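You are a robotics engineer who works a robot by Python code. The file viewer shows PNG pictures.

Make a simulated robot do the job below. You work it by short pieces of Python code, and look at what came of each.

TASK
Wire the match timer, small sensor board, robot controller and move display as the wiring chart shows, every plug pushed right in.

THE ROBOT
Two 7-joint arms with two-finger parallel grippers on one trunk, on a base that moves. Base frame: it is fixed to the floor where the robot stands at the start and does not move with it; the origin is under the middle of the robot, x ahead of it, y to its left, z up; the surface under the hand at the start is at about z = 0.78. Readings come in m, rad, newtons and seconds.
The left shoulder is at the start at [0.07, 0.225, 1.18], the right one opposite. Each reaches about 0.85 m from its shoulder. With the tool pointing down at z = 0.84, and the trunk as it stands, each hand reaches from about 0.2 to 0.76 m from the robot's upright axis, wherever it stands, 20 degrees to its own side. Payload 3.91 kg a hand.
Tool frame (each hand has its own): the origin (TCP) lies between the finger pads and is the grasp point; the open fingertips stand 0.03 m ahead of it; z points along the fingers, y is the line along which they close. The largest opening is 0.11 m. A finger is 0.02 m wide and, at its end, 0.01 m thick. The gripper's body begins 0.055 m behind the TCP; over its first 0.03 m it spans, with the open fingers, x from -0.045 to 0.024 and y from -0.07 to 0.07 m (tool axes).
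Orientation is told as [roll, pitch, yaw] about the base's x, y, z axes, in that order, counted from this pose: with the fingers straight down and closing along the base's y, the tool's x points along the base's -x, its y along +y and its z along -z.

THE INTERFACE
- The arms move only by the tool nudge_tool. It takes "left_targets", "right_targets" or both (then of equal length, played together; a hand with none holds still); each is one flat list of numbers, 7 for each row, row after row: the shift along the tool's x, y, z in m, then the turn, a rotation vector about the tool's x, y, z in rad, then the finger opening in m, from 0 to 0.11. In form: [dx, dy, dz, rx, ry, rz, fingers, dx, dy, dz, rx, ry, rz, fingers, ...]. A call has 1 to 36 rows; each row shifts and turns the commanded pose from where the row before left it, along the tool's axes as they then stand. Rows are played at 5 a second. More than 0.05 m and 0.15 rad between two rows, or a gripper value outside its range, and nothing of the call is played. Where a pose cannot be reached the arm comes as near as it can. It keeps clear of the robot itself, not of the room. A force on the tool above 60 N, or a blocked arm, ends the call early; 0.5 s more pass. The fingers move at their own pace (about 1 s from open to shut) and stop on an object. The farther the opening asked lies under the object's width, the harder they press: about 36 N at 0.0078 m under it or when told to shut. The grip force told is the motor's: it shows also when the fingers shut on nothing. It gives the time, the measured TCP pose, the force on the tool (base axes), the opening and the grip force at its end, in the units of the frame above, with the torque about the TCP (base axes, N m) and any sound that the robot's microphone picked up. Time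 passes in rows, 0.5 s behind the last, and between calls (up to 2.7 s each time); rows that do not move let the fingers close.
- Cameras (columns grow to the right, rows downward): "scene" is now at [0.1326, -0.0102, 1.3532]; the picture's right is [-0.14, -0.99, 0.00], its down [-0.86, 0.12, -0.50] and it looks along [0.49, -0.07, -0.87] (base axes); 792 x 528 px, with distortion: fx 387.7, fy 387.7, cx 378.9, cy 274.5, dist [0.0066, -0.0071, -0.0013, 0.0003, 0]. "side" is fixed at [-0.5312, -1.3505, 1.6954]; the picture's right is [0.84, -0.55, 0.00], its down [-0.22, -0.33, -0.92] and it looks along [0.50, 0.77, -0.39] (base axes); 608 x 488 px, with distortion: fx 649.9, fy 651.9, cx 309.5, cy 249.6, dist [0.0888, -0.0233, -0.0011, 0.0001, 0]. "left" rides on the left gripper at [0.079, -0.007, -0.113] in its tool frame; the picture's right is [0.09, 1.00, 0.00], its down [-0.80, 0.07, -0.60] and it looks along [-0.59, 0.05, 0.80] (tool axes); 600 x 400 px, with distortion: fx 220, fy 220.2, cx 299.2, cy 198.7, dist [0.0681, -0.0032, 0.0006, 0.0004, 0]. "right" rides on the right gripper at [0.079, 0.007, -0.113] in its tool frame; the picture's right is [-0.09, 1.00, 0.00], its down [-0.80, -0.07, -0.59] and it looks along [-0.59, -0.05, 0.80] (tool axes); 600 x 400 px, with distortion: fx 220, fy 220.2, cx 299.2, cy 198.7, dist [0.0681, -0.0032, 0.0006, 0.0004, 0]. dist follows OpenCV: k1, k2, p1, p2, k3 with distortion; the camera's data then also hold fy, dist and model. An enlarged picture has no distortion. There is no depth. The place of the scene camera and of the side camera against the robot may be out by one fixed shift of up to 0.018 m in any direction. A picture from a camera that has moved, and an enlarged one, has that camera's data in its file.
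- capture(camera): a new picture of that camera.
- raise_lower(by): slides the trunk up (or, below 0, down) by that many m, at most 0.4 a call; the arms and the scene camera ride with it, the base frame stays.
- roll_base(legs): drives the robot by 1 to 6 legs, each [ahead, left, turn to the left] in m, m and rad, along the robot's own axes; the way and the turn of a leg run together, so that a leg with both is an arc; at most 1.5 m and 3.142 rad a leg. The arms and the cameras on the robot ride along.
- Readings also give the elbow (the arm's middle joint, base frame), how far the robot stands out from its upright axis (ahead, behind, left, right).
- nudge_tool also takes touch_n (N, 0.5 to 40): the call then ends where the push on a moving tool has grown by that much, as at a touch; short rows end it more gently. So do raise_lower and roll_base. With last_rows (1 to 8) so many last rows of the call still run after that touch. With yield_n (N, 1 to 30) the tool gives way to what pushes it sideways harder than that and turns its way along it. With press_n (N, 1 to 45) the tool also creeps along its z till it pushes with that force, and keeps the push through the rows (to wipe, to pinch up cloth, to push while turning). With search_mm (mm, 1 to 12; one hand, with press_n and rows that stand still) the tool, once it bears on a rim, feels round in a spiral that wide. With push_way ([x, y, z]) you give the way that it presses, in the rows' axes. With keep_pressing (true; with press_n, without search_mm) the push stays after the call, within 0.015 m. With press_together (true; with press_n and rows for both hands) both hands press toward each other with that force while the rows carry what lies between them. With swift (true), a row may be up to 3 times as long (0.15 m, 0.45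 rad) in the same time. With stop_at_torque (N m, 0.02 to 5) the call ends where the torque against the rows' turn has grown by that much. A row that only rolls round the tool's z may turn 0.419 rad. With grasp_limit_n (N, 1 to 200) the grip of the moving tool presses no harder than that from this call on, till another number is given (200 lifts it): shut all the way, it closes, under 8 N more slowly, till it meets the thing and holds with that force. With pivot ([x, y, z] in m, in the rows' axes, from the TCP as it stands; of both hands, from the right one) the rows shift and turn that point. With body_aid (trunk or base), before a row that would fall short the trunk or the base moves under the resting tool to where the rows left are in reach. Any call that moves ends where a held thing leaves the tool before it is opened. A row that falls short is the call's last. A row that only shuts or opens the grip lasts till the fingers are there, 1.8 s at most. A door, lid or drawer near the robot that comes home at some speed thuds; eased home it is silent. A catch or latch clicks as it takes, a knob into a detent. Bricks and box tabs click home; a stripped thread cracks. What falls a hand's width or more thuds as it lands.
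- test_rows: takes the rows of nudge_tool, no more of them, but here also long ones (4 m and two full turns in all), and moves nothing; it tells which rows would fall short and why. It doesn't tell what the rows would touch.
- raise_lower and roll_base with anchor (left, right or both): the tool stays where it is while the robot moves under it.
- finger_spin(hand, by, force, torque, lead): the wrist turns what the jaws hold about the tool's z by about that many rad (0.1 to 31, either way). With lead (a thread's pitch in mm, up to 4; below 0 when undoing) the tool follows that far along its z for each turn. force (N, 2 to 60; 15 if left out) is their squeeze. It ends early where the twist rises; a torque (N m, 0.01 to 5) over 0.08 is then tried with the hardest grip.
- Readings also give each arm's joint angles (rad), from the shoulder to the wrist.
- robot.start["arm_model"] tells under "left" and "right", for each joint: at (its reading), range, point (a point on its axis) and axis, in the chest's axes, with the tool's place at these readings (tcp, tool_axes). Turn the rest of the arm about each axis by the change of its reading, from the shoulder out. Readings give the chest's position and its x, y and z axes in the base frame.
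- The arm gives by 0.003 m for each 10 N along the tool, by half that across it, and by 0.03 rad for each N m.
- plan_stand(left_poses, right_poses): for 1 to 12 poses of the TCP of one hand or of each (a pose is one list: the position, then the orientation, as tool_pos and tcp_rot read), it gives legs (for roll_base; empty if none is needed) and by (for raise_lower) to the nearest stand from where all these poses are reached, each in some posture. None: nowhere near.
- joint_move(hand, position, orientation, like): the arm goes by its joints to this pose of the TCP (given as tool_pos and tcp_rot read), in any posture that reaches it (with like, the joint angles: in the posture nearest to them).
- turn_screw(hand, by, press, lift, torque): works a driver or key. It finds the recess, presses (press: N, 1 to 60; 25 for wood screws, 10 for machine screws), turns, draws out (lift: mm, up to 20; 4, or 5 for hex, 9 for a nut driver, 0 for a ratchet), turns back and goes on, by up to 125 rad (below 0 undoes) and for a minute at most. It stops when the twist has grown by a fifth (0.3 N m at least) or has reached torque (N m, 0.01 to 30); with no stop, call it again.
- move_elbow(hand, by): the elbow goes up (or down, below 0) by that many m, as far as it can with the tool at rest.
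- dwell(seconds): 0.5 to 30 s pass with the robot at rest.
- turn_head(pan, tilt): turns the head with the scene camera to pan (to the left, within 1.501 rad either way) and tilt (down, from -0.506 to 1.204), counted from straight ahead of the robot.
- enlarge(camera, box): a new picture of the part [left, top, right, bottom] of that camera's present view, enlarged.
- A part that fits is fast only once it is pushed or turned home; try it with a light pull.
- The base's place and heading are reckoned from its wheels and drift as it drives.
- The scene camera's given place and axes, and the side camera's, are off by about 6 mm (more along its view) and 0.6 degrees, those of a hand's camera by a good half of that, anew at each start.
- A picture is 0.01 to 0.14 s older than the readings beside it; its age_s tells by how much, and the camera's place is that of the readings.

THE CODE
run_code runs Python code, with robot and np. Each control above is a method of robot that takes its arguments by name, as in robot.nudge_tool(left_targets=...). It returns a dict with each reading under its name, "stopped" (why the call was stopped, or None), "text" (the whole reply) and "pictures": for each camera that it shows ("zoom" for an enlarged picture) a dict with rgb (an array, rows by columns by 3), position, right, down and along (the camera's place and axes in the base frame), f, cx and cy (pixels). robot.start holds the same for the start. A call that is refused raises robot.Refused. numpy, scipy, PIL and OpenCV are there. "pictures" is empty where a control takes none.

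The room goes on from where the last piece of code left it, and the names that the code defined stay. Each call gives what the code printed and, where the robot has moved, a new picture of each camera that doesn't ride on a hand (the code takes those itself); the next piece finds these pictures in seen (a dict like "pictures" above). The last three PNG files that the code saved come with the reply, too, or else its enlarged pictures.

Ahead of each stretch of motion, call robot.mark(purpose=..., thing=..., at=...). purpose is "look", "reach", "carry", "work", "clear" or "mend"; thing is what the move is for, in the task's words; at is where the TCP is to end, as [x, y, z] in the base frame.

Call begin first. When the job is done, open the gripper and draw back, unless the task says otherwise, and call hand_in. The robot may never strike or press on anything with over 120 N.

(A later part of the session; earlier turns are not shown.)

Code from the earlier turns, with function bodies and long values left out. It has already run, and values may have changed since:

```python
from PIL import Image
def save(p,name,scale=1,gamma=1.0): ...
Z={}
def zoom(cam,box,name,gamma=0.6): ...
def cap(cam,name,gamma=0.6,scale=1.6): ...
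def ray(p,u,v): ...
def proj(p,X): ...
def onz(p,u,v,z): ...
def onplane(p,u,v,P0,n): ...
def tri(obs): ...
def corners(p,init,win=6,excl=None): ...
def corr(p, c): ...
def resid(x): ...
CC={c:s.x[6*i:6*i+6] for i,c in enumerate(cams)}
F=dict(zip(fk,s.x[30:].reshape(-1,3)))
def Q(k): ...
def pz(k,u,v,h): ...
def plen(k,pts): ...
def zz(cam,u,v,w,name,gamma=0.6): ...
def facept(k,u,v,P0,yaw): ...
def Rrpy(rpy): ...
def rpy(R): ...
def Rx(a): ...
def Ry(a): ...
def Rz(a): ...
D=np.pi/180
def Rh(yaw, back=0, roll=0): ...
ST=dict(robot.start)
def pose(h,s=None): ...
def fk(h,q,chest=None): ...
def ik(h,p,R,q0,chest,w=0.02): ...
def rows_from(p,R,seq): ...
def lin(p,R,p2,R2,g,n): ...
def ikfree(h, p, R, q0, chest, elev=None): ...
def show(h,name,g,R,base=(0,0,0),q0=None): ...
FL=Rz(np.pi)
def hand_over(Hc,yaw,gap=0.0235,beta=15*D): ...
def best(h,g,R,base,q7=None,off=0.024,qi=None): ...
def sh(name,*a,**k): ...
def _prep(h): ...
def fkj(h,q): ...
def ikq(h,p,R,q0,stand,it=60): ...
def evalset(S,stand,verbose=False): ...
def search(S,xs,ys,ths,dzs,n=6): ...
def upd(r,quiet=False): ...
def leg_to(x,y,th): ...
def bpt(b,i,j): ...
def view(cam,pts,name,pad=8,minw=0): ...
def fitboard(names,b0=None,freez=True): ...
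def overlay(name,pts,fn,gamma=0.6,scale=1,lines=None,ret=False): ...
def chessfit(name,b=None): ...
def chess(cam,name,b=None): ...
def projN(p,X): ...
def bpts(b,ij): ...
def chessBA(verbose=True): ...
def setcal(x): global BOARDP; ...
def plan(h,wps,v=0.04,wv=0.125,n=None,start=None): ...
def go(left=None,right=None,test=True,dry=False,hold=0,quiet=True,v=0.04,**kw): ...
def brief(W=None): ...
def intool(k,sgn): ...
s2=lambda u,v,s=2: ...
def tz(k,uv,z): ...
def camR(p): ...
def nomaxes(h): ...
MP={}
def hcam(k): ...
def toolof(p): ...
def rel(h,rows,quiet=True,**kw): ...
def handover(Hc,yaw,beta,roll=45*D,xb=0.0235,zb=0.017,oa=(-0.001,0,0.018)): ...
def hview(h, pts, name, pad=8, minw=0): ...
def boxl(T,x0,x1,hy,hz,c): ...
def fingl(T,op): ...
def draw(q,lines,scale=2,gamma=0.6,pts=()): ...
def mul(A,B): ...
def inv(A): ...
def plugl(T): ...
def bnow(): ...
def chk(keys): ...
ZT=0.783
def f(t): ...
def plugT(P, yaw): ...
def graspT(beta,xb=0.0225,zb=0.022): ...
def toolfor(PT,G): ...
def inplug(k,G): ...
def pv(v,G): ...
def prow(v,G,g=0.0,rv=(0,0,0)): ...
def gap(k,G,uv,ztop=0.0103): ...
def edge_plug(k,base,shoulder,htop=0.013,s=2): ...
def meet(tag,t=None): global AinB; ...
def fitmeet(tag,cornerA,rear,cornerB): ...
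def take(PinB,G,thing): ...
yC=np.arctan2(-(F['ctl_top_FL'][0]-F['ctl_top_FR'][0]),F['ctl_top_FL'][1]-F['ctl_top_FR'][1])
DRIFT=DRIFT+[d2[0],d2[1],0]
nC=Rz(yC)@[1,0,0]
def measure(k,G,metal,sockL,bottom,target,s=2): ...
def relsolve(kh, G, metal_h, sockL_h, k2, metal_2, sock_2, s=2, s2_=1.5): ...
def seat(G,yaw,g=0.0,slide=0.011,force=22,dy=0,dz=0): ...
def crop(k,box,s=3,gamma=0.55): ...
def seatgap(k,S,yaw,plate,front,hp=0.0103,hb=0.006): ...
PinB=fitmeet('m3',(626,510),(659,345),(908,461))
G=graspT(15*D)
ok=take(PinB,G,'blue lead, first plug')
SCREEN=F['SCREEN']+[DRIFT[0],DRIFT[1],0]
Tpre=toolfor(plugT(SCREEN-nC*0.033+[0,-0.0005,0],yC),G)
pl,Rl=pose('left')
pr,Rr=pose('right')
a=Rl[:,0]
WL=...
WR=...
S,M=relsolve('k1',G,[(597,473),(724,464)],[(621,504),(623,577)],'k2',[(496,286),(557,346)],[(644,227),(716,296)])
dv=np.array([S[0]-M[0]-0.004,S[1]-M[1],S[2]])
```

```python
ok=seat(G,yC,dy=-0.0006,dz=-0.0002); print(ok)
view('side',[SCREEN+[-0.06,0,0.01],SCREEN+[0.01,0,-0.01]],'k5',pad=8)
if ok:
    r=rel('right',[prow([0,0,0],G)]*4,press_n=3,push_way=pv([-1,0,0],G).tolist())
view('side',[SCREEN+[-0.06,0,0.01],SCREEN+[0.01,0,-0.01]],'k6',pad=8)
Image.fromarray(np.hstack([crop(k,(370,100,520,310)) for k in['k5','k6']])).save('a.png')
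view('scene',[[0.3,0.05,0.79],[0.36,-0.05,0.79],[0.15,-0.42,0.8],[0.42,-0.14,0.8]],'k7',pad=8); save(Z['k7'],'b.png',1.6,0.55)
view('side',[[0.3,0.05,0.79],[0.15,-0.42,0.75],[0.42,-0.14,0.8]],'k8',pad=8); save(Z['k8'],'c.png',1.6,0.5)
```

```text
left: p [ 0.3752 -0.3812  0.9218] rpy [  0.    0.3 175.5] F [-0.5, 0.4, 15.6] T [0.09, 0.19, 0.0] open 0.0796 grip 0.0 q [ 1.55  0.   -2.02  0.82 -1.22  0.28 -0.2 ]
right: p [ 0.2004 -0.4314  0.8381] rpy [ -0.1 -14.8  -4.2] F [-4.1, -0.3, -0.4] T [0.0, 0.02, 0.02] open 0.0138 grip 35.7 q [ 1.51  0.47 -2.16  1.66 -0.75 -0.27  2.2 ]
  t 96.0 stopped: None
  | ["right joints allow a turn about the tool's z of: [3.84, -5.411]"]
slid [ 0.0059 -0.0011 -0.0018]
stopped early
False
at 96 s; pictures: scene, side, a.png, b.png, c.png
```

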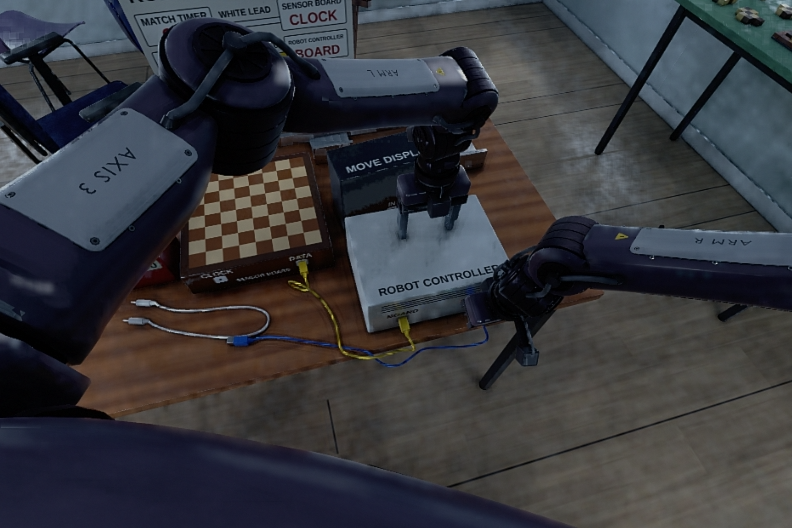

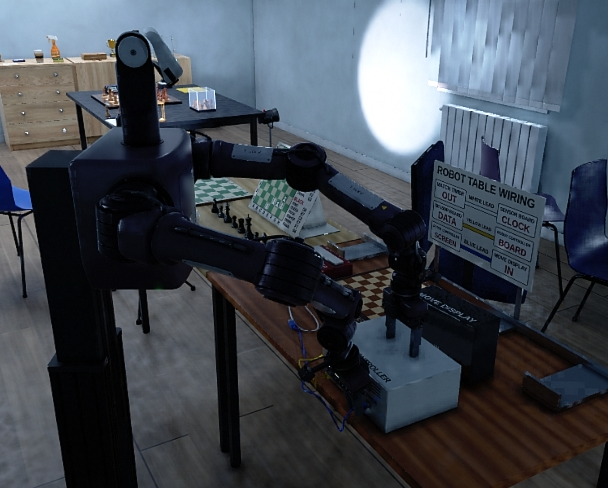

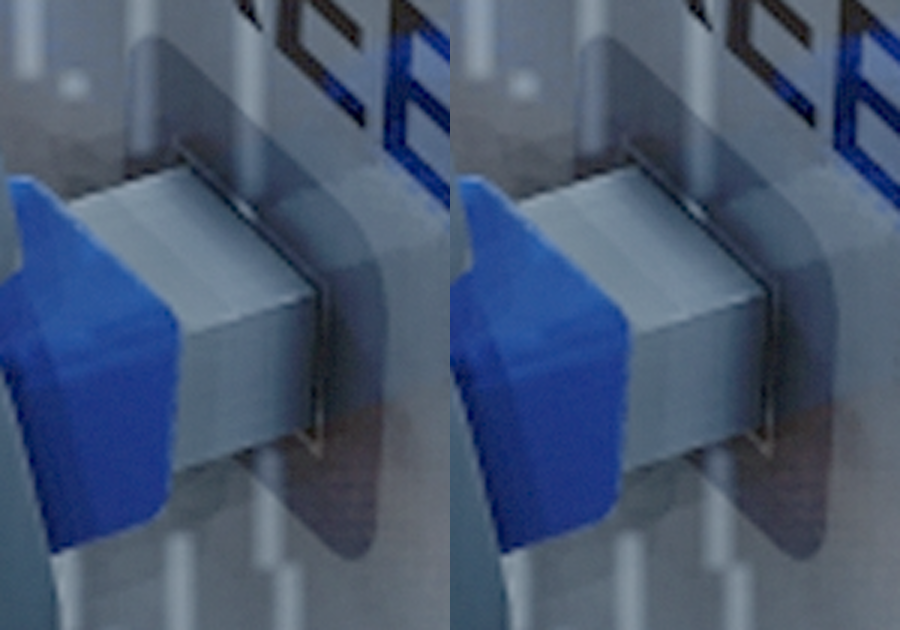

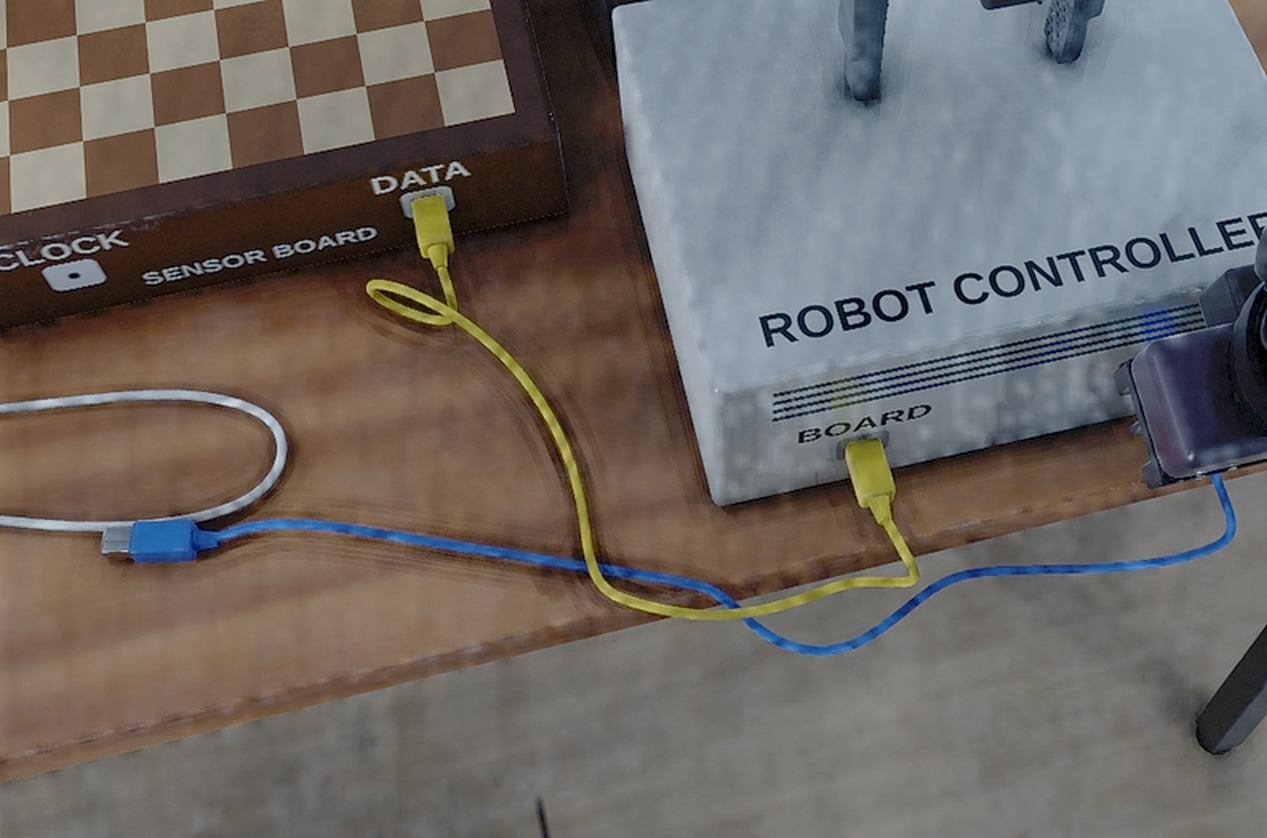

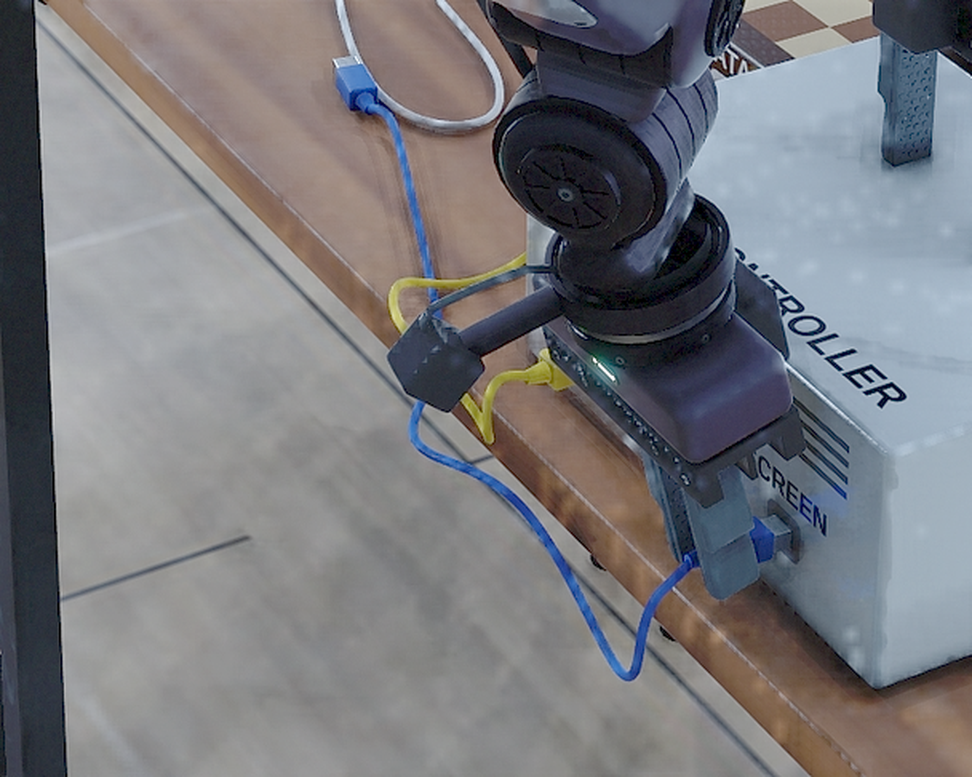

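```python
r=rel('right',[prow([0,0,0],G)]*8,press_n=22,push_way=pv([1,0,0],G).tolist()); ok='snap' in r['text']
view('side',[SCREEN+[-0.06,0,0.01],SCREEN+[0.01,0,-0.01]],'k5',pad=8)
if ok:
    r=rel('right',[prow([0,0,0],G)]*4,press_n=3,push_way=pv([-1,0,0],G).tolist())
view('side',[SCREEN+[-0.06,0,0.01],SCREEN+[0.01,0,-0.01]],'k6',pad=8)
Image.fromarray(np.hstack([crop(k,(370,100,520,310)) for k in['k5','k6']])).save('a.png')
P=onz(corr(dict(seen['scene']),CC['scene']),238,341,0.79); print(P)
view('scene',[P+[0.02,0.04,0],P-[0.02,0.04,0]],'b4',pad=5); save(Z['b4'],'b.png',1.5,0.5)
view('side',[P+[0.02,0.04,0],P-[0.02,0.04,0]],'b5',pad=5); save(Z['b5'],'c.png',1.5,0.5)
```

```text
left: p [ 0.375  -0.3812  0.9219] rpy [  0.    0.6 175.4] F [2.6, -0.2, 16.2] T [0.07, 0.05, -0.04] open 0.0796 grip 0.1 q [ 1.54 -0.01 -2.02  0.79 -1.22  0.28 -0.21]
right: p [ 0.2114 -0.4318  0.8388] rpy [  0.1 -13.9  -4.1] F [-21.5, 2.0, 6.9] T [0.06, 0.13, -0.03] open 0.0138 grip 35.7 q [ 1.5   0.44 -2.14  1.6  -0.78 -0.22  2.2 ]
  t 97.8 stopped: None
  | ["right joints allow a turn about the tool's z of: [3.665, -5.411]", 'heard: snap']
left: p [ 0.3753 -0.3812  0.9218] rpy [  0.    0.  175.4] F [-5.0, 1.6, 12.4] T [-0.03, 0.09, 0.04] open 0.0796 grip 0.1 q [ 1.55  0.   -2.01  0.82 -1.22  0.28 -0.2 ]
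right: p [ 0.209  -0.4322  0.8381] rpy [ -0.2 -15.5  -4.2] F [8.1, 0.0, -0.5] T [-0.02, -0.03, 0.02] open 0.0138 grip 35.7 q [ 1.5   0.47 -2.15  1.66 -0.75 -0.28  2.2 ]
  t 98.9 stopped: None
  | ["right joints allow a turn about the tool's z of: [3.84, -5.411]"]
[0.313  0.0052 0.79  ]
at 99 s; pictures: scene, side, a.png, b.png, c.png
```

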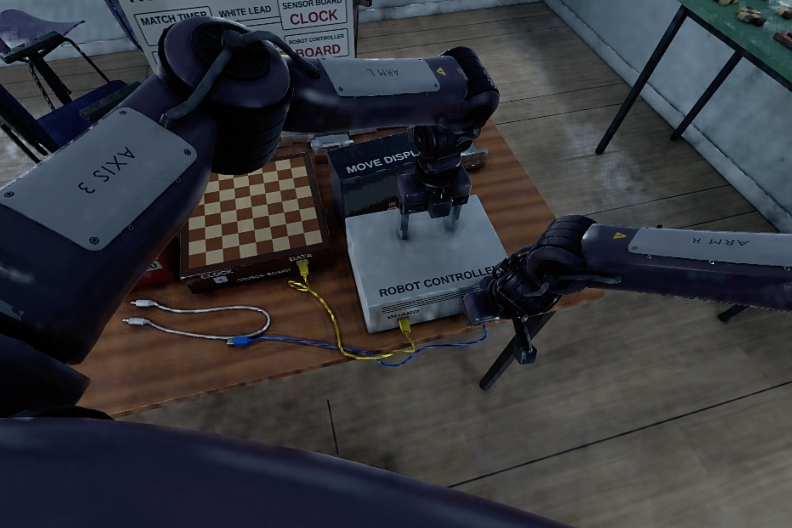

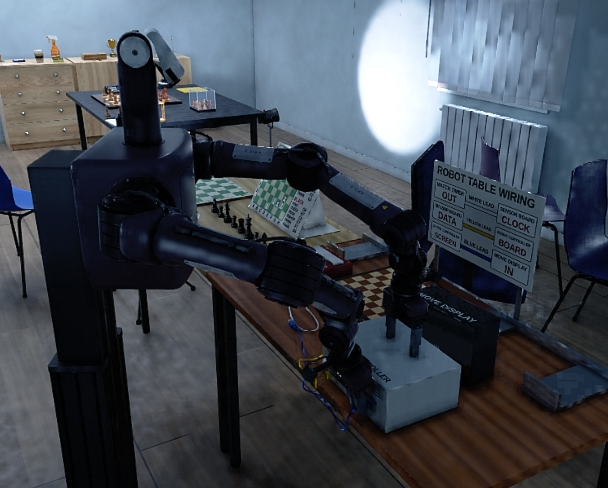

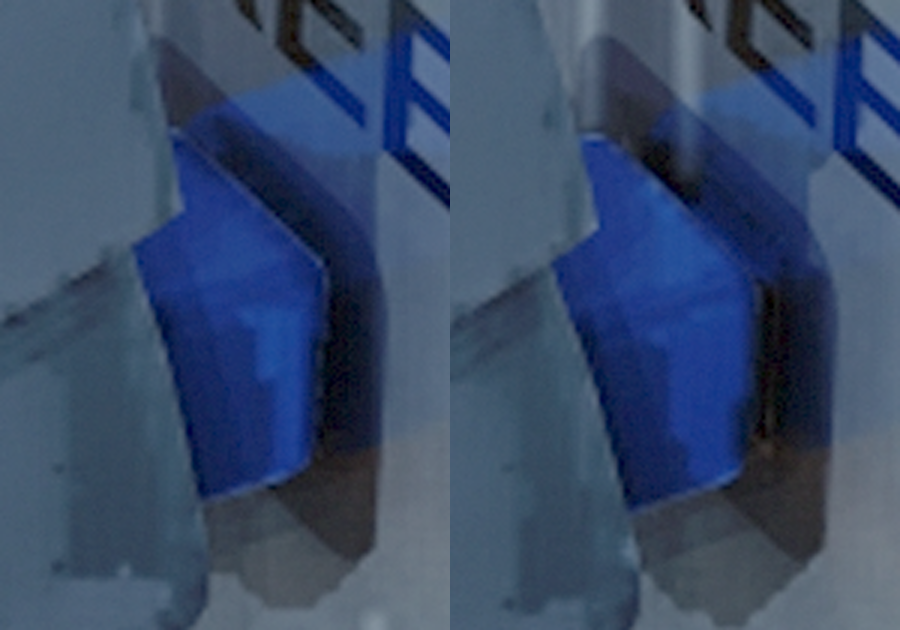

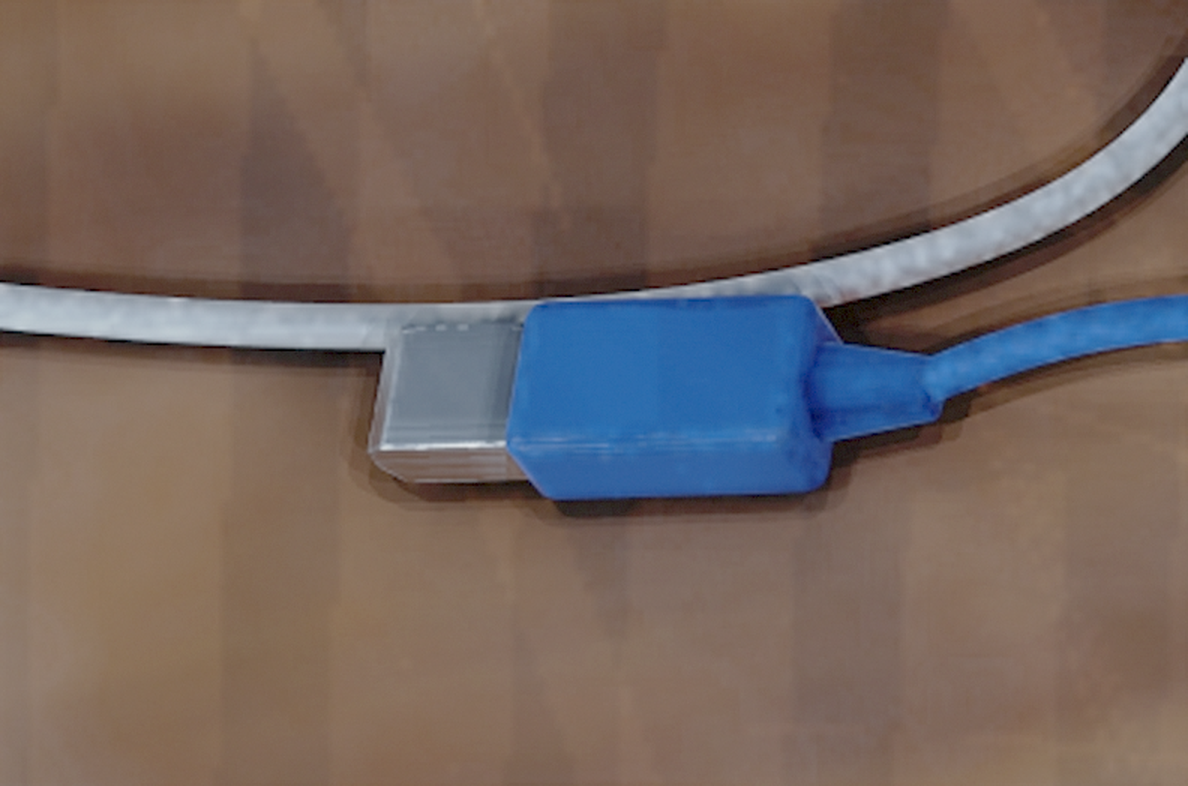

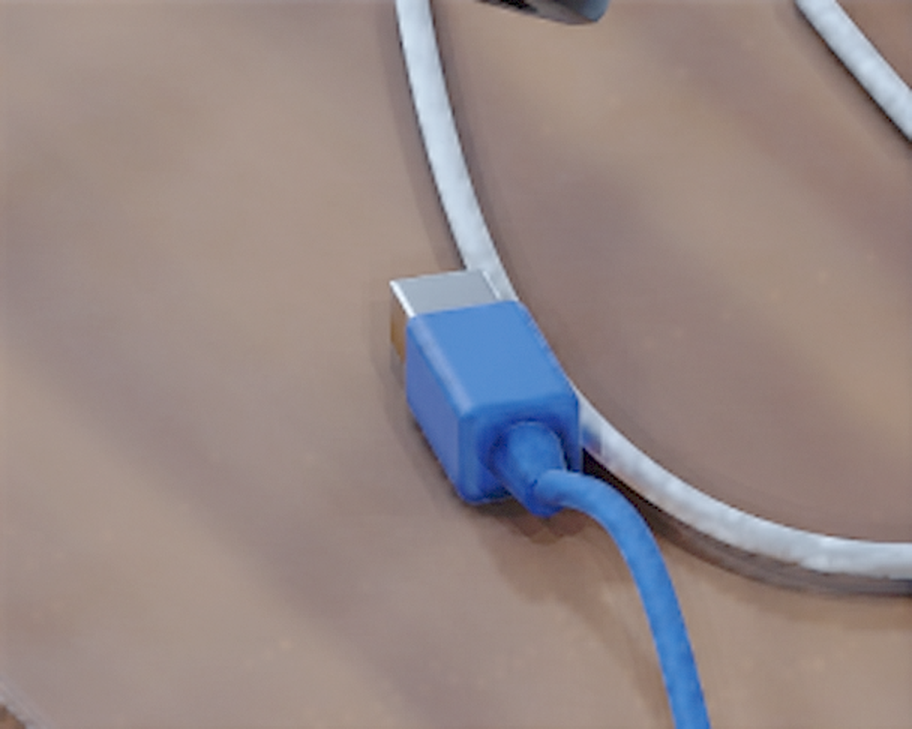

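```python
r=rel('right',[prow([0,0,0],G)]*6,press_n=22,push_way=pv([1,0,0],G).tolist())
view('side',[SCREEN+[-0.06,0,0.01],SCREEN+[0.01,0,-0.01]],'k9',pad=8)
r=rel('right',[prow([-0.002,0,0.0005],G),prow([-0.0015,0,0.0005],G)])
view('side',[SCREEN+[-0.06,0,0.01],SCREEN+[0.01,0,-0.01]],'k10',pad=8)
Image.fromarray(np.hstack([crop(k,(390,100,510,310)) for k in['k5','k6','k9','k10']])).save('a.png')
```

```text
left: p [ 0.375  -0.3812  0.9219] rpy [ -0.1   0.6 175.4] F [2.7, 0.6, 14.8] T [0.06, 0.09, -0.12] open 0.0796 grip 0.0 q [ 1.54 -0.01 -2.02  0.79 -1.22  0.28 -0.21]
right: p [ 0.2097 -0.4315  0.8388] rpy [ -0.2 -13.9  -4. ] F [-23.4, 1.4, 6.0] T [0.03, 0.25, -0.06] open 0.0138 grip 36.2 q [ 1.5   0.44 -2.13  1.6  -0.79 -0.23  2.19]
  t 100.3 stopped: None
  | ["right joints allow a turn about the tool's z of: [3.665, -5.411]"]
left: p [ 0.3752 -0.3812  0.9218] rpy [ -0.1   0.3 175.4] F [-1.0, -0.3, 15.0] T [0.1, 0.18, -0.04] open 0.0796 grip 0.0 q [ 1.54 -0.01 -2.02  0.79 -1.22  0.29 -0.21]
right: p [ 0.2097 -0.4314  0.8388] rpy [ -0.1 -13.9  -4.1] F [-17.7, 1.8, 2.5] T [0.04, 0.15, 0.04] open 0.0138 grip 35.7 q [ 1.49  0.44 -2.13  1.61 -0.79 -0.24  2.19]
  t 101.1 stopped: None
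  | ["right joints allow a turn about the tool's z of: [3.665, -5.411]"]
at 101 s; pictures: scene, side, a.png
```

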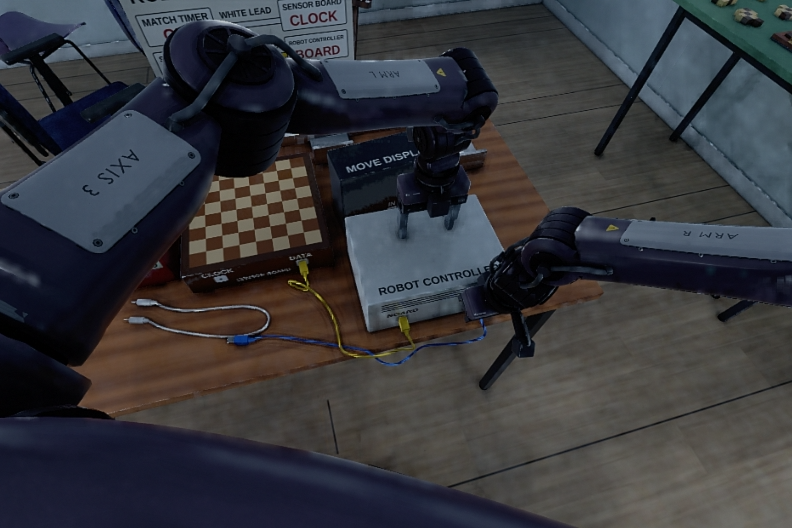

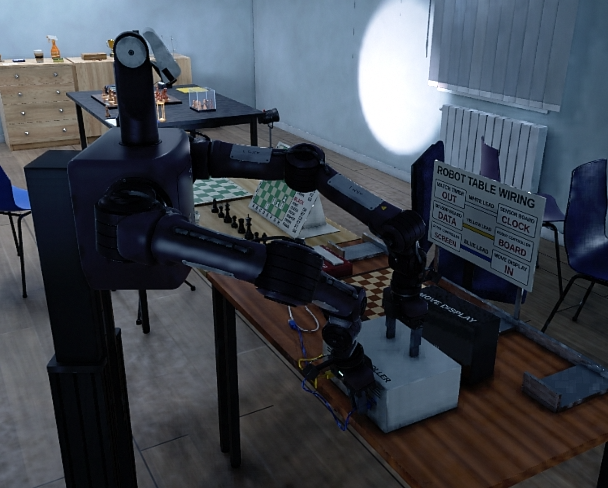

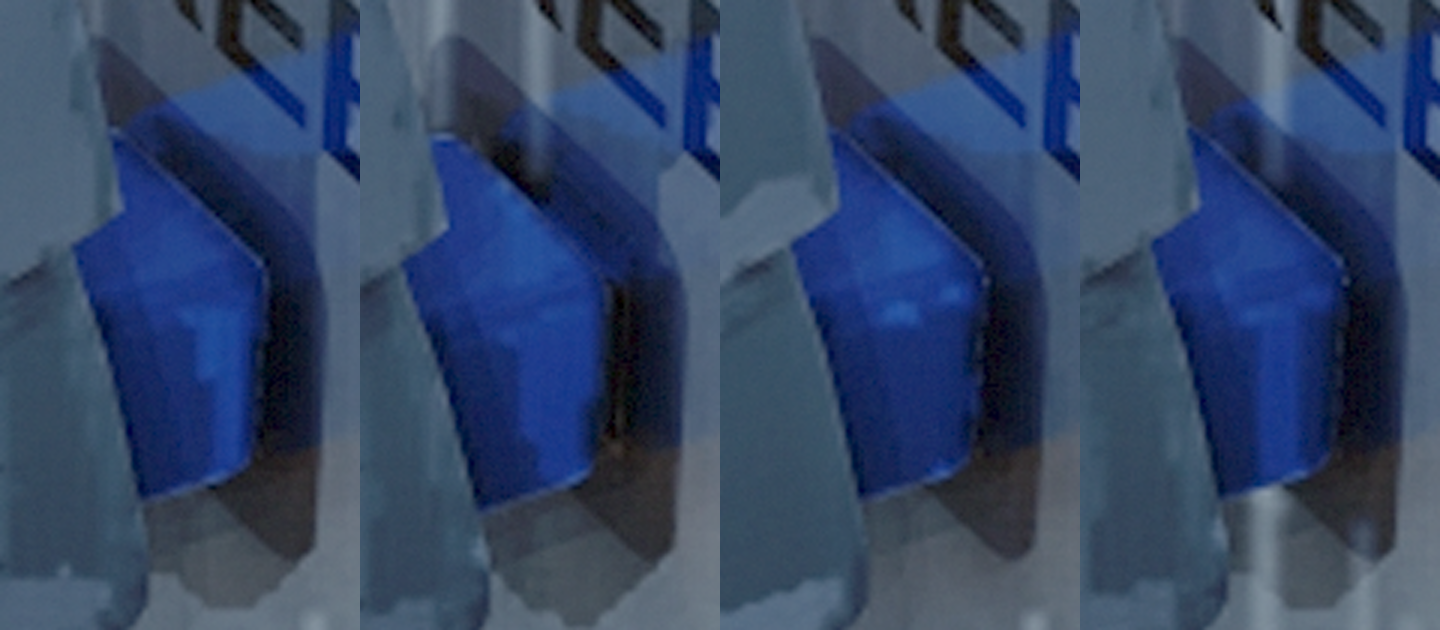

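```python
pr,Rr=pose('right')
view('side',[pr+Rr@v for v in([0.13,0,-0.16],[0,0,0.035],[-0.05,0,-0.12],[0.1,0,-0.09])],'g5',pad=4)
def tl(pts,c): return [(pr+Rr@np.array(a),pr+Rr@np.array(b),c) for a,b in zip(pts,pts[1:]+pts[:1])]
L=fingl((pr,Rr),0.0138)+boxl((pr+Rr@[0,0,-0.08],Rr),-0.024,0.024,0.06,0.025,(255,0,0))+boxl((pr+Rr@[0,0,-0.08],Rr),-0.045,-0.024,0.022,0.025,(255,255,0))
Image.fromarray(draw(Q('g5'),L,2,0.45,[pr+Rr@MP['right']])).save('a.png'); save(Z['g5'],'b.png',2,0.45)
pl,Rl=pose('left')
view('scene',[pl+Rl@v for v in([0,0.07,-0.12],[0,-0.07,0.03],[-0.05,0,-0.05])],'g6',pad=4)
L=fingl((pl,Rl),0.08)+boxl((pl+Rl@[0,0,-0.08],Rl),-0.024,0.024,0.06,0.025,(255,0,0))+boxl((pl+Rl@[0,0,-0.08],Rl),-0.045,-0.024,0.022,0.025,(255,255,0))
Image.fromarray(draw(Q('g6'),L,1.5,0.45)).save('c.png')
```

```text
at 101 s; pictures: a.png, b.png, c.png
```

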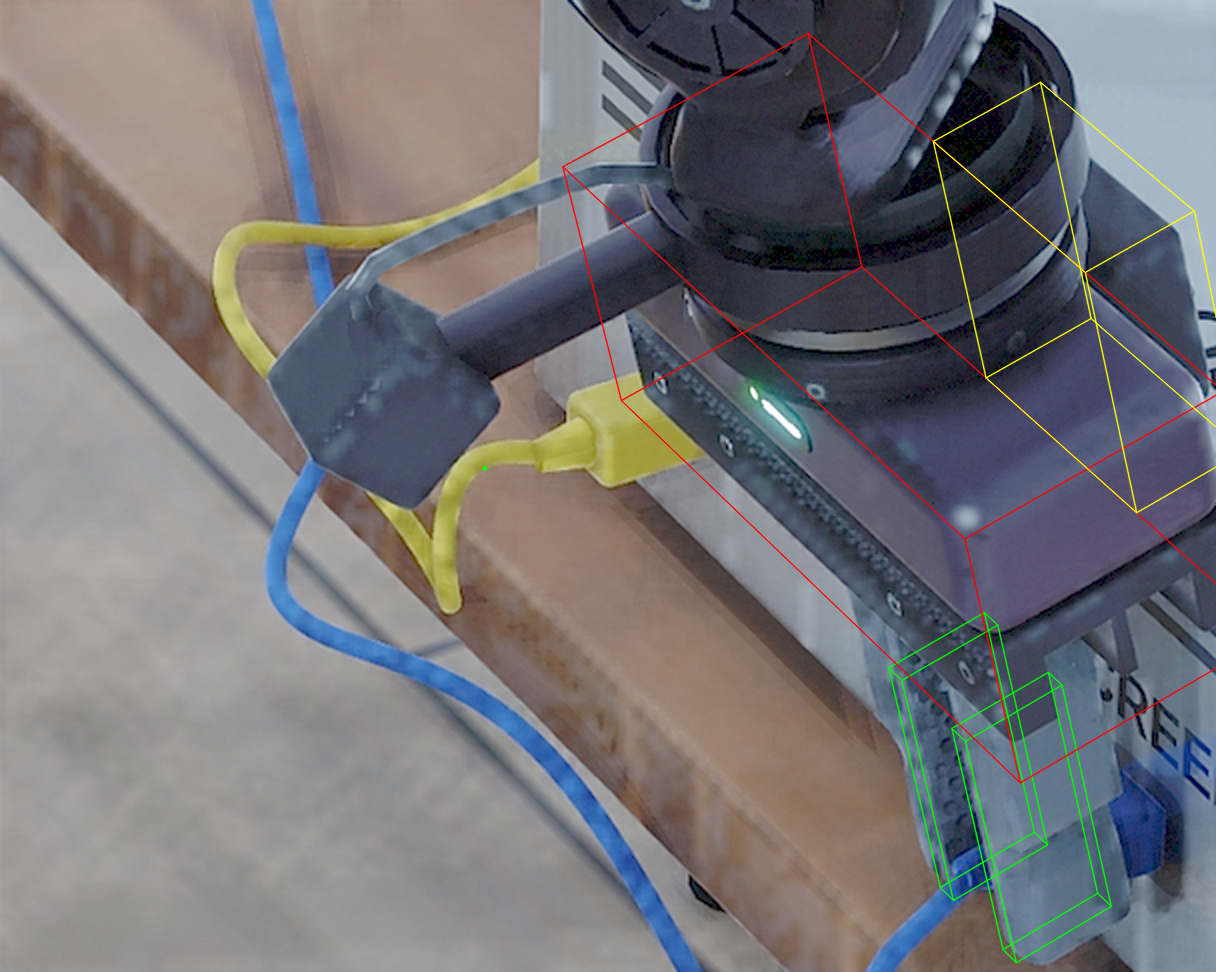

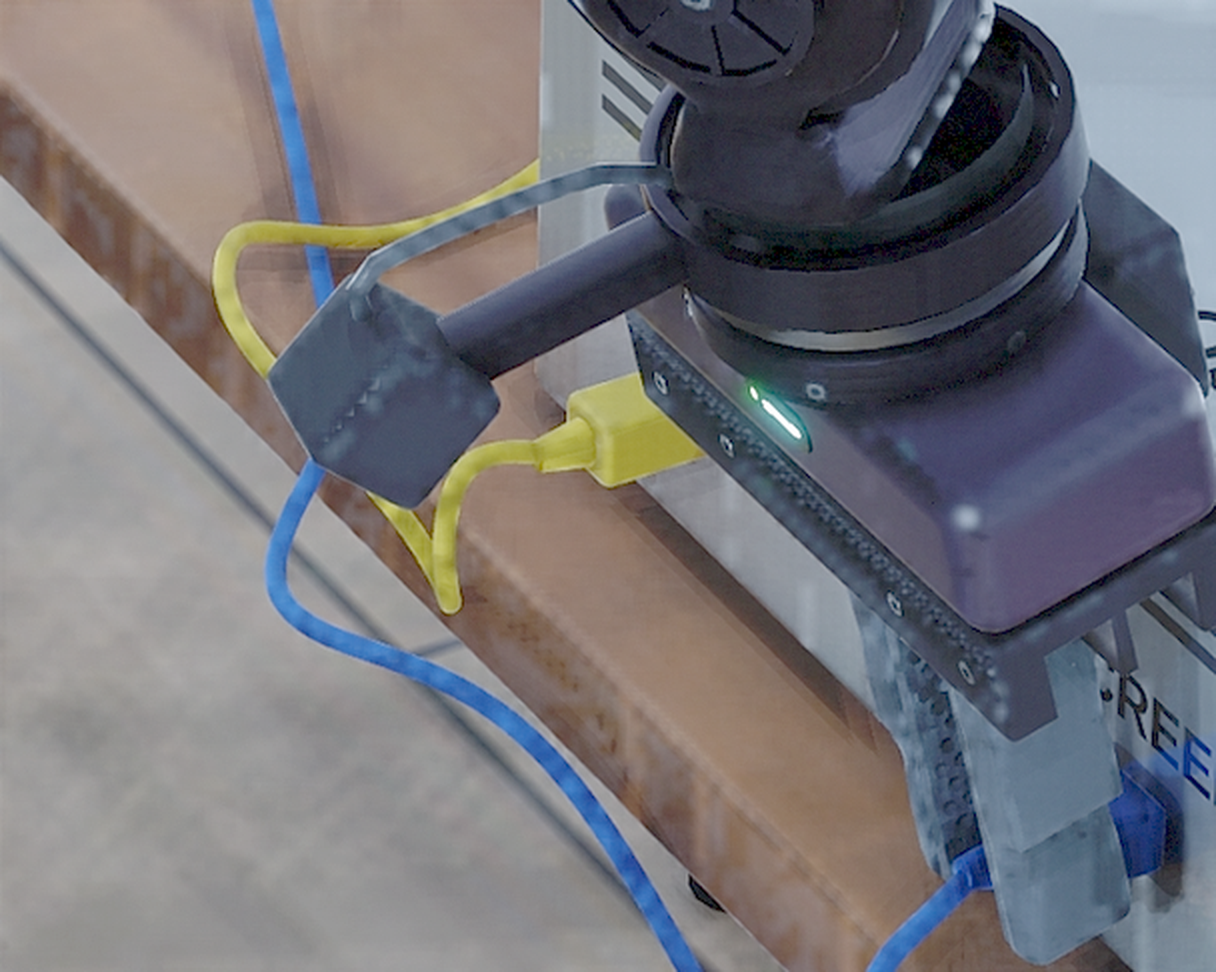

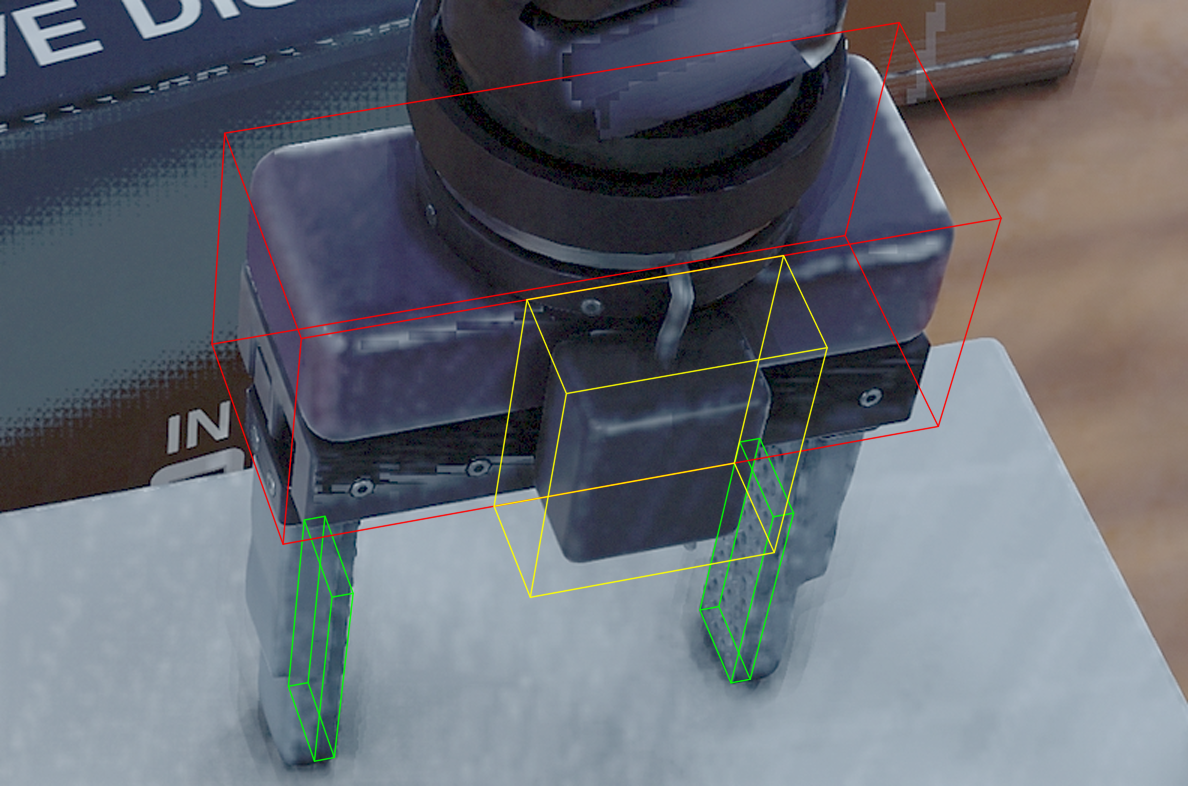

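```python
q=Q('g5')
for uv in[(412,508),(500,403),(312,455),(268,378),(408,282)]:
    print(uv,np.round(Rr.T@(onplane(q,*s2(*uv),pr+Rr@[0,-0.005,0],Rr[:,1])-pr),4))
for beta in[16,18,20,22]:
  for xb in[0.020,0.0225]:
    Gx=graspT(beta*D,xb,0.026); Gi=inv(Gx); f_=lambda v:np.round(1000*(Gi[0]+Gi[1]@np.array(v))[[0,2]],1)
    print(beta,xb,'motor',f_([-0.045,0,-0.058]),'body rear',f_([0.024,0,-0.056]),'cam',f_([0.088,0,-0.103]),'tip rear',f_([0.01,0,0.029]),'tip front',f_([-0.01,0,0.029]))
q=Q('b4'); P=[onz(q,*s2(*uv,1.5),ZT+h) for uv,h in[((516,372),.0115),((795,368),.0115),((385,447),.010),((505,446),.010),((402,326),.010)]]
print(np.array(P),np.linalg.norm(P[2]-P[4])); d=P[0]-P[1]; d2_=P[2]-P[3]; yB2=(np.arctan2(d[1],d[0])+np.arctan2(d2_[1],d2_[0]))/2; print(yB2/D)
frontB2=np.array([P[0][0],P[0][1],ZT+0.006])
Wc=np.array([onz(q,*s2(*uv,1.5),ZT+0.002) for uv in[(200,320),(400,327),(700,305),(830,280),(950,245),(1080,190)]]); print('white lead in plug frame',np.round(1000*(Wc-frontB2)@Rz(yB2),1))
stand=(*ST['robot x, y, heading'],ST['chest position'][2]-1.1808)
SB=[('B2','right',frontB2-Rz(yB2)@[0.02,0,0],Rh(yB2,19*D),1.5),('B2up','right',frontB2+[0,-0.03,0.06],Rh(yB2,19*D),1.5),('out','right',[0.15,-0.06,0.86],Rh(70*D,19*D),1.5),('out2','right',[0.13,-0.22,0.98],Rh(45*D,19*D),1.9),('out3','right',[0.17,-0.38,1.05],Rh(15*D,19*D),2.2)]
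evalset(SB,stand,True)
SD2=[('IN','right',[0.535,-0.364,0.8174],Rh(3*D,19*D),2.5),('INup','right',[0.48,-0.364,0.97],Rh(3*D,19*D),2.5),('dsp','left',[0.60,-0.31,0.905],Rh(-87*D),1.5),('dsp0','left',[0.55,-0.31,0.905],Rh(-87*D),1.5),('dspup','left',[0.55,-0.31,0.97],Rh(-87*D),1.5)]
rr=search(SD2,[-0.08,-0.04,0.0,0.04],[-0.22,-0.17,-0.12],[-0.45,-0.58,-0.7],[0.11],n=10)
```

```text
(412, 508) [ 0.0884 -0.005  -0.1147]
(500, 403) [ 0.0701 -0.005  -0.1247]
(312, 455) [ 0.1018 -0.005  -0.1338]
(268, 378) [ 0.1053 -0.005  -0.1513]
(408, 282) [ 0.0796 -0.005  -0.1546]
16 0.02 motor [ 0.1 93.1] body rear [-65.7  72.2] cam [-140.1   99.7] tip rear [-28.8  -5.6] tip front [-9.6 -0.1]
16 0.0225 motor [-2.4 93.1] body rear [-68.2  72.2] cam [-142.6   99.7] tip rear [-31.3  -5.6] tip front [-12.1  -0.1]
18 0.02 motor [-3.2 93.8] body rear [-68.2  70.6] cam [-143.6   95.5] tip rear [-28.6  -5.9] tip front [-9.6  0.2]
18 0.0225 motor [-5.7 93.8] body rear [-70.7  70.6] cam [-146.1   95.5] tip rear [-31.1  -5.9] tip front [-12.1   0.2]
20 0.02 motor [-6.4 94.3] body rear [-70.6  68.8] cam [-146.8   91.1] tip rear [-28.4  -6.2] tip front [-9.6  0.6]
20 0.0225 motor [-8.9 94.3] body rear [-73.1  68.8] cam [-149.3   91.1] tip rear [-30.9  -6.2] tip front [-12.1   0.6]
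22 0.02 motor [-9.7 94.7] body rear [-73.  67.] cam [-149.9   86.6] tip rear [-28.1  -6.5] tip front [-9.6  1. ]
22 0.0225 motor [-12.2  94.7] body rear [-75.5  67. ] cam [-152.4   86.6] tip rear [-30.6  -6.5] tip front [-12.1   1. ]
[[ 0.3163  0.0112  0.7945]
 [ 0.309  -0.0124  0.7945]
 [ 0.3135  0.0235  0.793 ]
 [ 0.3103  0.0134  0.793 ]
 [ 0.3247  0.0207  0.793 ]] 0.011543448254835522
72.65676638979156
white lead in plug frame [[ 33.1  -9.4  -4. ]
 [ 14.9  -8.5  -4. ]
 [-11.8 -10.3  -4. ]
 [-23.2 -12.6  -4. ]
 [-33.5 -15.9  -4. ]
 [-44.5 -21.2  -4. ]]
B2          right  [ 0.45 -0.4  -0.73  0.72 -0.65 -1.2  -0.29] err 0.1344 margin 0.00 [-0.01 -0.3   1.07]
B2up        right  [ 0.79 -0.4  -1.03  0.65 -1.13 -0.85  0.38] err 0.1145 margin 0.00 [ 0.02 -0.32  1.1 ]
out         right  [ 1.18 -0.13 -1.79  1.66 -1.08 -0.37  1.43] err 0.0000 margin 0.28 [ 0.04 -0.42  1.17]
out2        right  [ 1.79  0.33 -1.89  2.23 -0.96 -0.14  2.06] err 0.0000 margin 0.28 [-0.02 -0.54  1.34]
out3        right  [ 2.09  0.67 -2.01  2.19 -0.99  0.07  2.25] err 0.0000 margin 0.33 [-0.13 -0.58  1.4 ]
[(0.38, (0.04, -0.17, -0.45, 0.11)), (0.37, (0.04, -0.12, -0.45, 0.11)), (0.37, (0.04, -0.12, -0.58, 0.11)), (0.37, (0.0, -0.17, -0.45, 0.11)), (0.36, (0.04, -0.17, -0.58, 0.11)), (0.36, (0.0, -0.22, -0.45, 0.11)), (0.35, (0.0, -0.12, -0.58, 0.11)), (0.34, (0.0, -0.12, -0.45, 0.11)), (0.33, (0.04, -0.12, -0.7, 0.11)), (0.33, (0.04, -0.22, -0.45, 0.11))]
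IN          right  [ 1.29  0.17 -1.85  1.3  -0.9  -0.37  2.12] err 0.0000 margin 0.56 [ 0.25 -0.56  1.2 ]
INup        right  [ 1.79  0.29 -1.97  1.82 -1.02 -0.15  2.58] err 0.0000 margin 0.42 [ 0.24 -0.59  1.34]
dsp         left   [ 1.7   0.28 -2.15  1.26 -1.08  0.28  1.52] err 0.0000 margin 0.39 [ 0.5  -0.07  1.31]
dsp0        left   [ 1.73  0.31 -2.14  1.46 -1.06  0.21  1.67] err 0.0000 margin 0.40 [ 0.5  -0.06  1.32]
dspup       left   [ 1.91  0.32 -2.18  1.55 -1.08  0.33  1.72] err 0.0000 margin 0.38 [ 0.49 -0.05  1.37]
at 101 s; pictures: none, as the robot has not moved
```

```python
SB=[('B2','right',frontB2-Rz(yB2)@[0.02,0,0],Rh(yB2,20*D),1.5),('B2up','right',frontB2+[0,-0.03,0.06],Rh(yB2,20*D),1.5),('out','right',[0.15,-0.06,0.86],Rh(70*D,20*D),1.5),('out2','right',[0.135,-0.15,0.98],Rh(45*D,20*D),1.9),('out3','right',[0.14,-0.28,1.0],Rh(25*D,20*D),2.2)]
rr=search(SB,[-0.16,-0.12,-0.08,-0.04],[-0.09,-0.03,0.03,0.09],[-0.15,-0.3,-0.45,-0.58],[0.11],n=16)
rr=search(SB+SD2,[-0.12,-0.08,-0.04,0],[-0.15,-0.09,-0.03],[-0.15,-0.3,-0.45],[0.05,0.11],n=6)
```

```text
[(0.21, (-0.16, 0.09, -0.45, 0.11)), (0.21, (-0.16, 0.09, -0.58, 0.11)), (0.19, (-0.12, 0.09, -0.58, 0.11)), (0.19, (-0.16, 0.03, -0.45, 0.11)), (0.16, (-0.12, 0.03, -0.58, 0.11)), (0.12, (-0.16, -0.03, -0.45, 0.11)), (0.1, (-0.16, 0.09, -0.3, 0.11)), (0.08, (-0.12, 0.09, -0.45, 0.11)), (0.08, (-0.16, 0.03, -0.3, 0.11)), (0.07, (-0.12, -0.03, -0.58, 0.11)), (0.07, (-0.16, 0.03, -0.58, 0.11)), (0.06, (-0.08, 0.09, -0.58, 0.11)), (0.06, (-0.12, 0.03, -0.45, 0.11)), (0.03, (-0.08, 0.03, -0.58, 0.11)), (0.03, (-0.16, -0.03, -0.3, 0.11)), (0.02, (-0.12, -0.03, -0.45, 0.11))]
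B2          right  [ 1.19  0.01 -1.81  1.06 -0.9   0.01  0.87] err 0.0000 margin 0.42 [ 0.07 -0.25  1.17]
B2up        right  [ 1.38  0.06 -1.89  1.22 -0.9   0.12  1.04] err 0.0000 margin 0.46 [ 0.07 -0.27  1.23]
out         right  [ 1.38  0.55 -1.92  1.97 -0.87 -0.21  1.2 ] err 0.0000 margin 0.54 [-0.02 -0.38  1.23]
out2        right  [ 1.72  0.92 -1.89  2.3  -1.01 -0.1   1.67] err 0.0000 margin 0.22 [-0.11 -0.43  1.31]
out3        right  [ 1.9   1.21 -2.01  2.2  -1.05 -0.01  1.66] err 0.0000 margin 0.31 [-0.2  -0.44  1.32]
[(-0.83, (-0.08, -0.15, -0.45, 0.11)), (-1.46, (-0.08, -0.15, -0.45, 0.05)), (-1.81, (-0.12, -0.15, -0.45, 0.05)), (-1.92, (-0.08, -0.09, -0.45, 0.11)), (-2.01, (-0.08, -0.15, -0.3, 0.11)), (-2.11, (-0.08, -0.09, -0.45, 0.05))]
B2          right  [ 0.51 -0.39 -1.18  0.93 -0.91 -0.93  0.41] err 0.0004 margin 0.01 [ 0.07 -0.33  1.06]
B2up        right  [ 0.88 -0.38 -1.44  1.05 -1.16 -0.59  0.99] err 0.0004 margin 0.03 [ 0.13 -0.36  1.11]
out         right  [ 1.06 -0.13 -1.83  1.82 -1.13 -0.61  1.69] err 0.0000 margin 0.27 [ 0.14 -0.44  1.14]
out2        right  [ 1.75 -0.09 -1.78  2.33 -1.14 -0.34  2.7 ] err 0.0001 margin 0.18 [ 0.17 -0.47  1.34]
out3        right  [ 1.76  0.41 -1.78  2.51 -1.25 -0.35  2.82] err 0.0277 margin 0.00 [ 0.1  -0.6   1.34]
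IN          right  [ 1.3  -0.31 -2.2   0.41 -0.78  0.22  2.05] err 0.0006 margin 0.09 [ 0.18 -0.4   1.2 ]
INup        right  [ 1.73  0.07 -1.98  1.25 -0.98  0.05  2.31] err 0.0000 margin 0.47 [ 0.16 -0.52  1.33]
dsp         left   [ 1.53 -0.08 -2.48  0.4  -1.02  0.8   1.24] err 0.0159 margin 0.09 [ 0.31 -0.17  1.22]
dsp0        left   [ 1.59  0.07 -2.21  0.72 -1.14  0.48  1.26] err 0.0000 margin 0.33 [ 0.36 -0.11  1.28]
dspup       left   [ 1.76  0.1  -2.25  0.86 -1.16  0.56  1.31] err 0.0000 margin 0.30 [ 0.36 -0.1   1.33]
at 101 s; pictures: none, as the robot has not moved
```

```python
robot.mark(purpose='clear',thing='blue lead, first plug',at=[0.21,-0.37,0.99])
r=rel('right',[prow([-0.0035,0,0.0003],G),prow([-0.002,0,0],G),prow([0,0,0],G,0.036)])
view('side',[SCREEN+[-0.06,0,0.01],SCREEN+[0.01,0,-0.01]],'k11',pad=8)
pl,Rl=pose('left'); pr,Rr=pose('right')
WL=[(pl+[0,0.005,0.04],Rl,0.11,0.025),(np.array([0.41,-0.2,1.02]),Rh(35*D)@FL,0.11),(np.array([0.44,0.0,1.04]),Rh(85*D)@FL,0.11)]
WR=[(pr-Rr[:,2]*0.06,Rr,0.036,0.025),(np.array([0.2,-0.39,0.96]),Rh(15*D,20*D),0.05),(np.array([0.22,-0.30,0.98]),Rh(45*D,20*D),0.05)]
robot.mark(purpose='reach',thing='blue lead, second plug',at=(frontB2+[-0.01,-0.03,0.025]).tolist())
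if go(left=WL,right=WR,v=0.045):
    upd(robot.roll_base(legs=[leg_to(-0.155,0.04,-0.5)]),True); brief(); print(ST['robot x, y, heading'])
    chess('scene','cs3',bnow()); d2=fitboard(['cs3'],bnow())
    view('scene',[frontB2+[0.02,0.03,0],frontB2-[0.03,0.06,0]],'b6',pad=5); save(Z['b6'],'a.png',1.5,0.5)
    Image.fromarray(np.hstack([crop(k,(390,100,510,310)) for k in['k10','k11']])).save('b.png')
```

```text
left: p [ 0.3753 -0.3812  0.9218] rpy [ -0.1   0.1 175.5] F [-1.8, 2.2, 14.5] T [0.05, 0.15, 0.0] open 0.0796 grip 0.1 q [ 1.55 -0.   -2.02  0.81 -1.22  0.28 -0.2 ]
right: p [ 0.2146 -0.4335  0.8409] rpy [  0.  -15.   -4.3] F [0.0, 0.0, 0.1] T [0.01, 0.0, 0.02] open 0.036 grip 0.1 q [ 1.5   0.46 -2.13  1.62 -0.77 -0.26  2.18]
  t 102.8 stopped: None
  | ["right joints allow a turn about the tool's z of: [3.84, -5.411]"]
left: p [ 0.441  -0.0001  1.0331] rpy [  0.2   0.2 -95. ] F [0.8, 0.3, 0.8] T [-0.01, 0.0, -0.02] open 0.11 grip 0.1 q [ 2.07  1.24 -2.15  1.78 -1.44  0.13  0.99] err(mm) [ 1.  -0.1 -6.9] 0.0050
right: p [ 0.221  -0.2971  0.9781] rpy [ -0.2 -19.8  44.8] F [0.4, 0.1, 0.6] T [-0.01, -0.01, -0.01] open 0.0499 grip 0.1 q [ 1.77  0.38 -2.    1.91 -0.83  0.    1.72] err(mm) [ 1.   2.9 -1.9] 0.0073
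  t 107.2 stopped: None
  rows 16 | ["left joints allow a turn about the tool's z of: [4.014, -1.92]", "right joints allow a turn about the tool's z of: [1.396, -5.061]"]
left: p [0.431  0.182  1.0332] rpy [  0.2   0.1 -90.5] F [-0.7, -0.6, -1.0] T [-0.02, 0.02, -0.02] open 0.11 grip 0.1 q [ 2.07  1.24 -2.15  1.78 -1.44  0.13  0.99]
right: p [ 0.2352 -0.1325  0.9786] rpy [ -0.2 -19.8  49.4] F [0.1, -0.4, 0.0] T [0.01, -0.03, -0.01] open 0.0499 grip 0.0 q [ 1.77  0.38 -2.    1.91 -0.83  0.    1.72]
  t 109.1 stopped: None
[-0.1507, 0.0414, -0.499]
49 0.15674683
['cs3'] d [-0.0003  0.001  -0.0001 -0.001 ] rms 0.16099478016024962
at 109 s; pictures: scene, side, a.png, b.png
```

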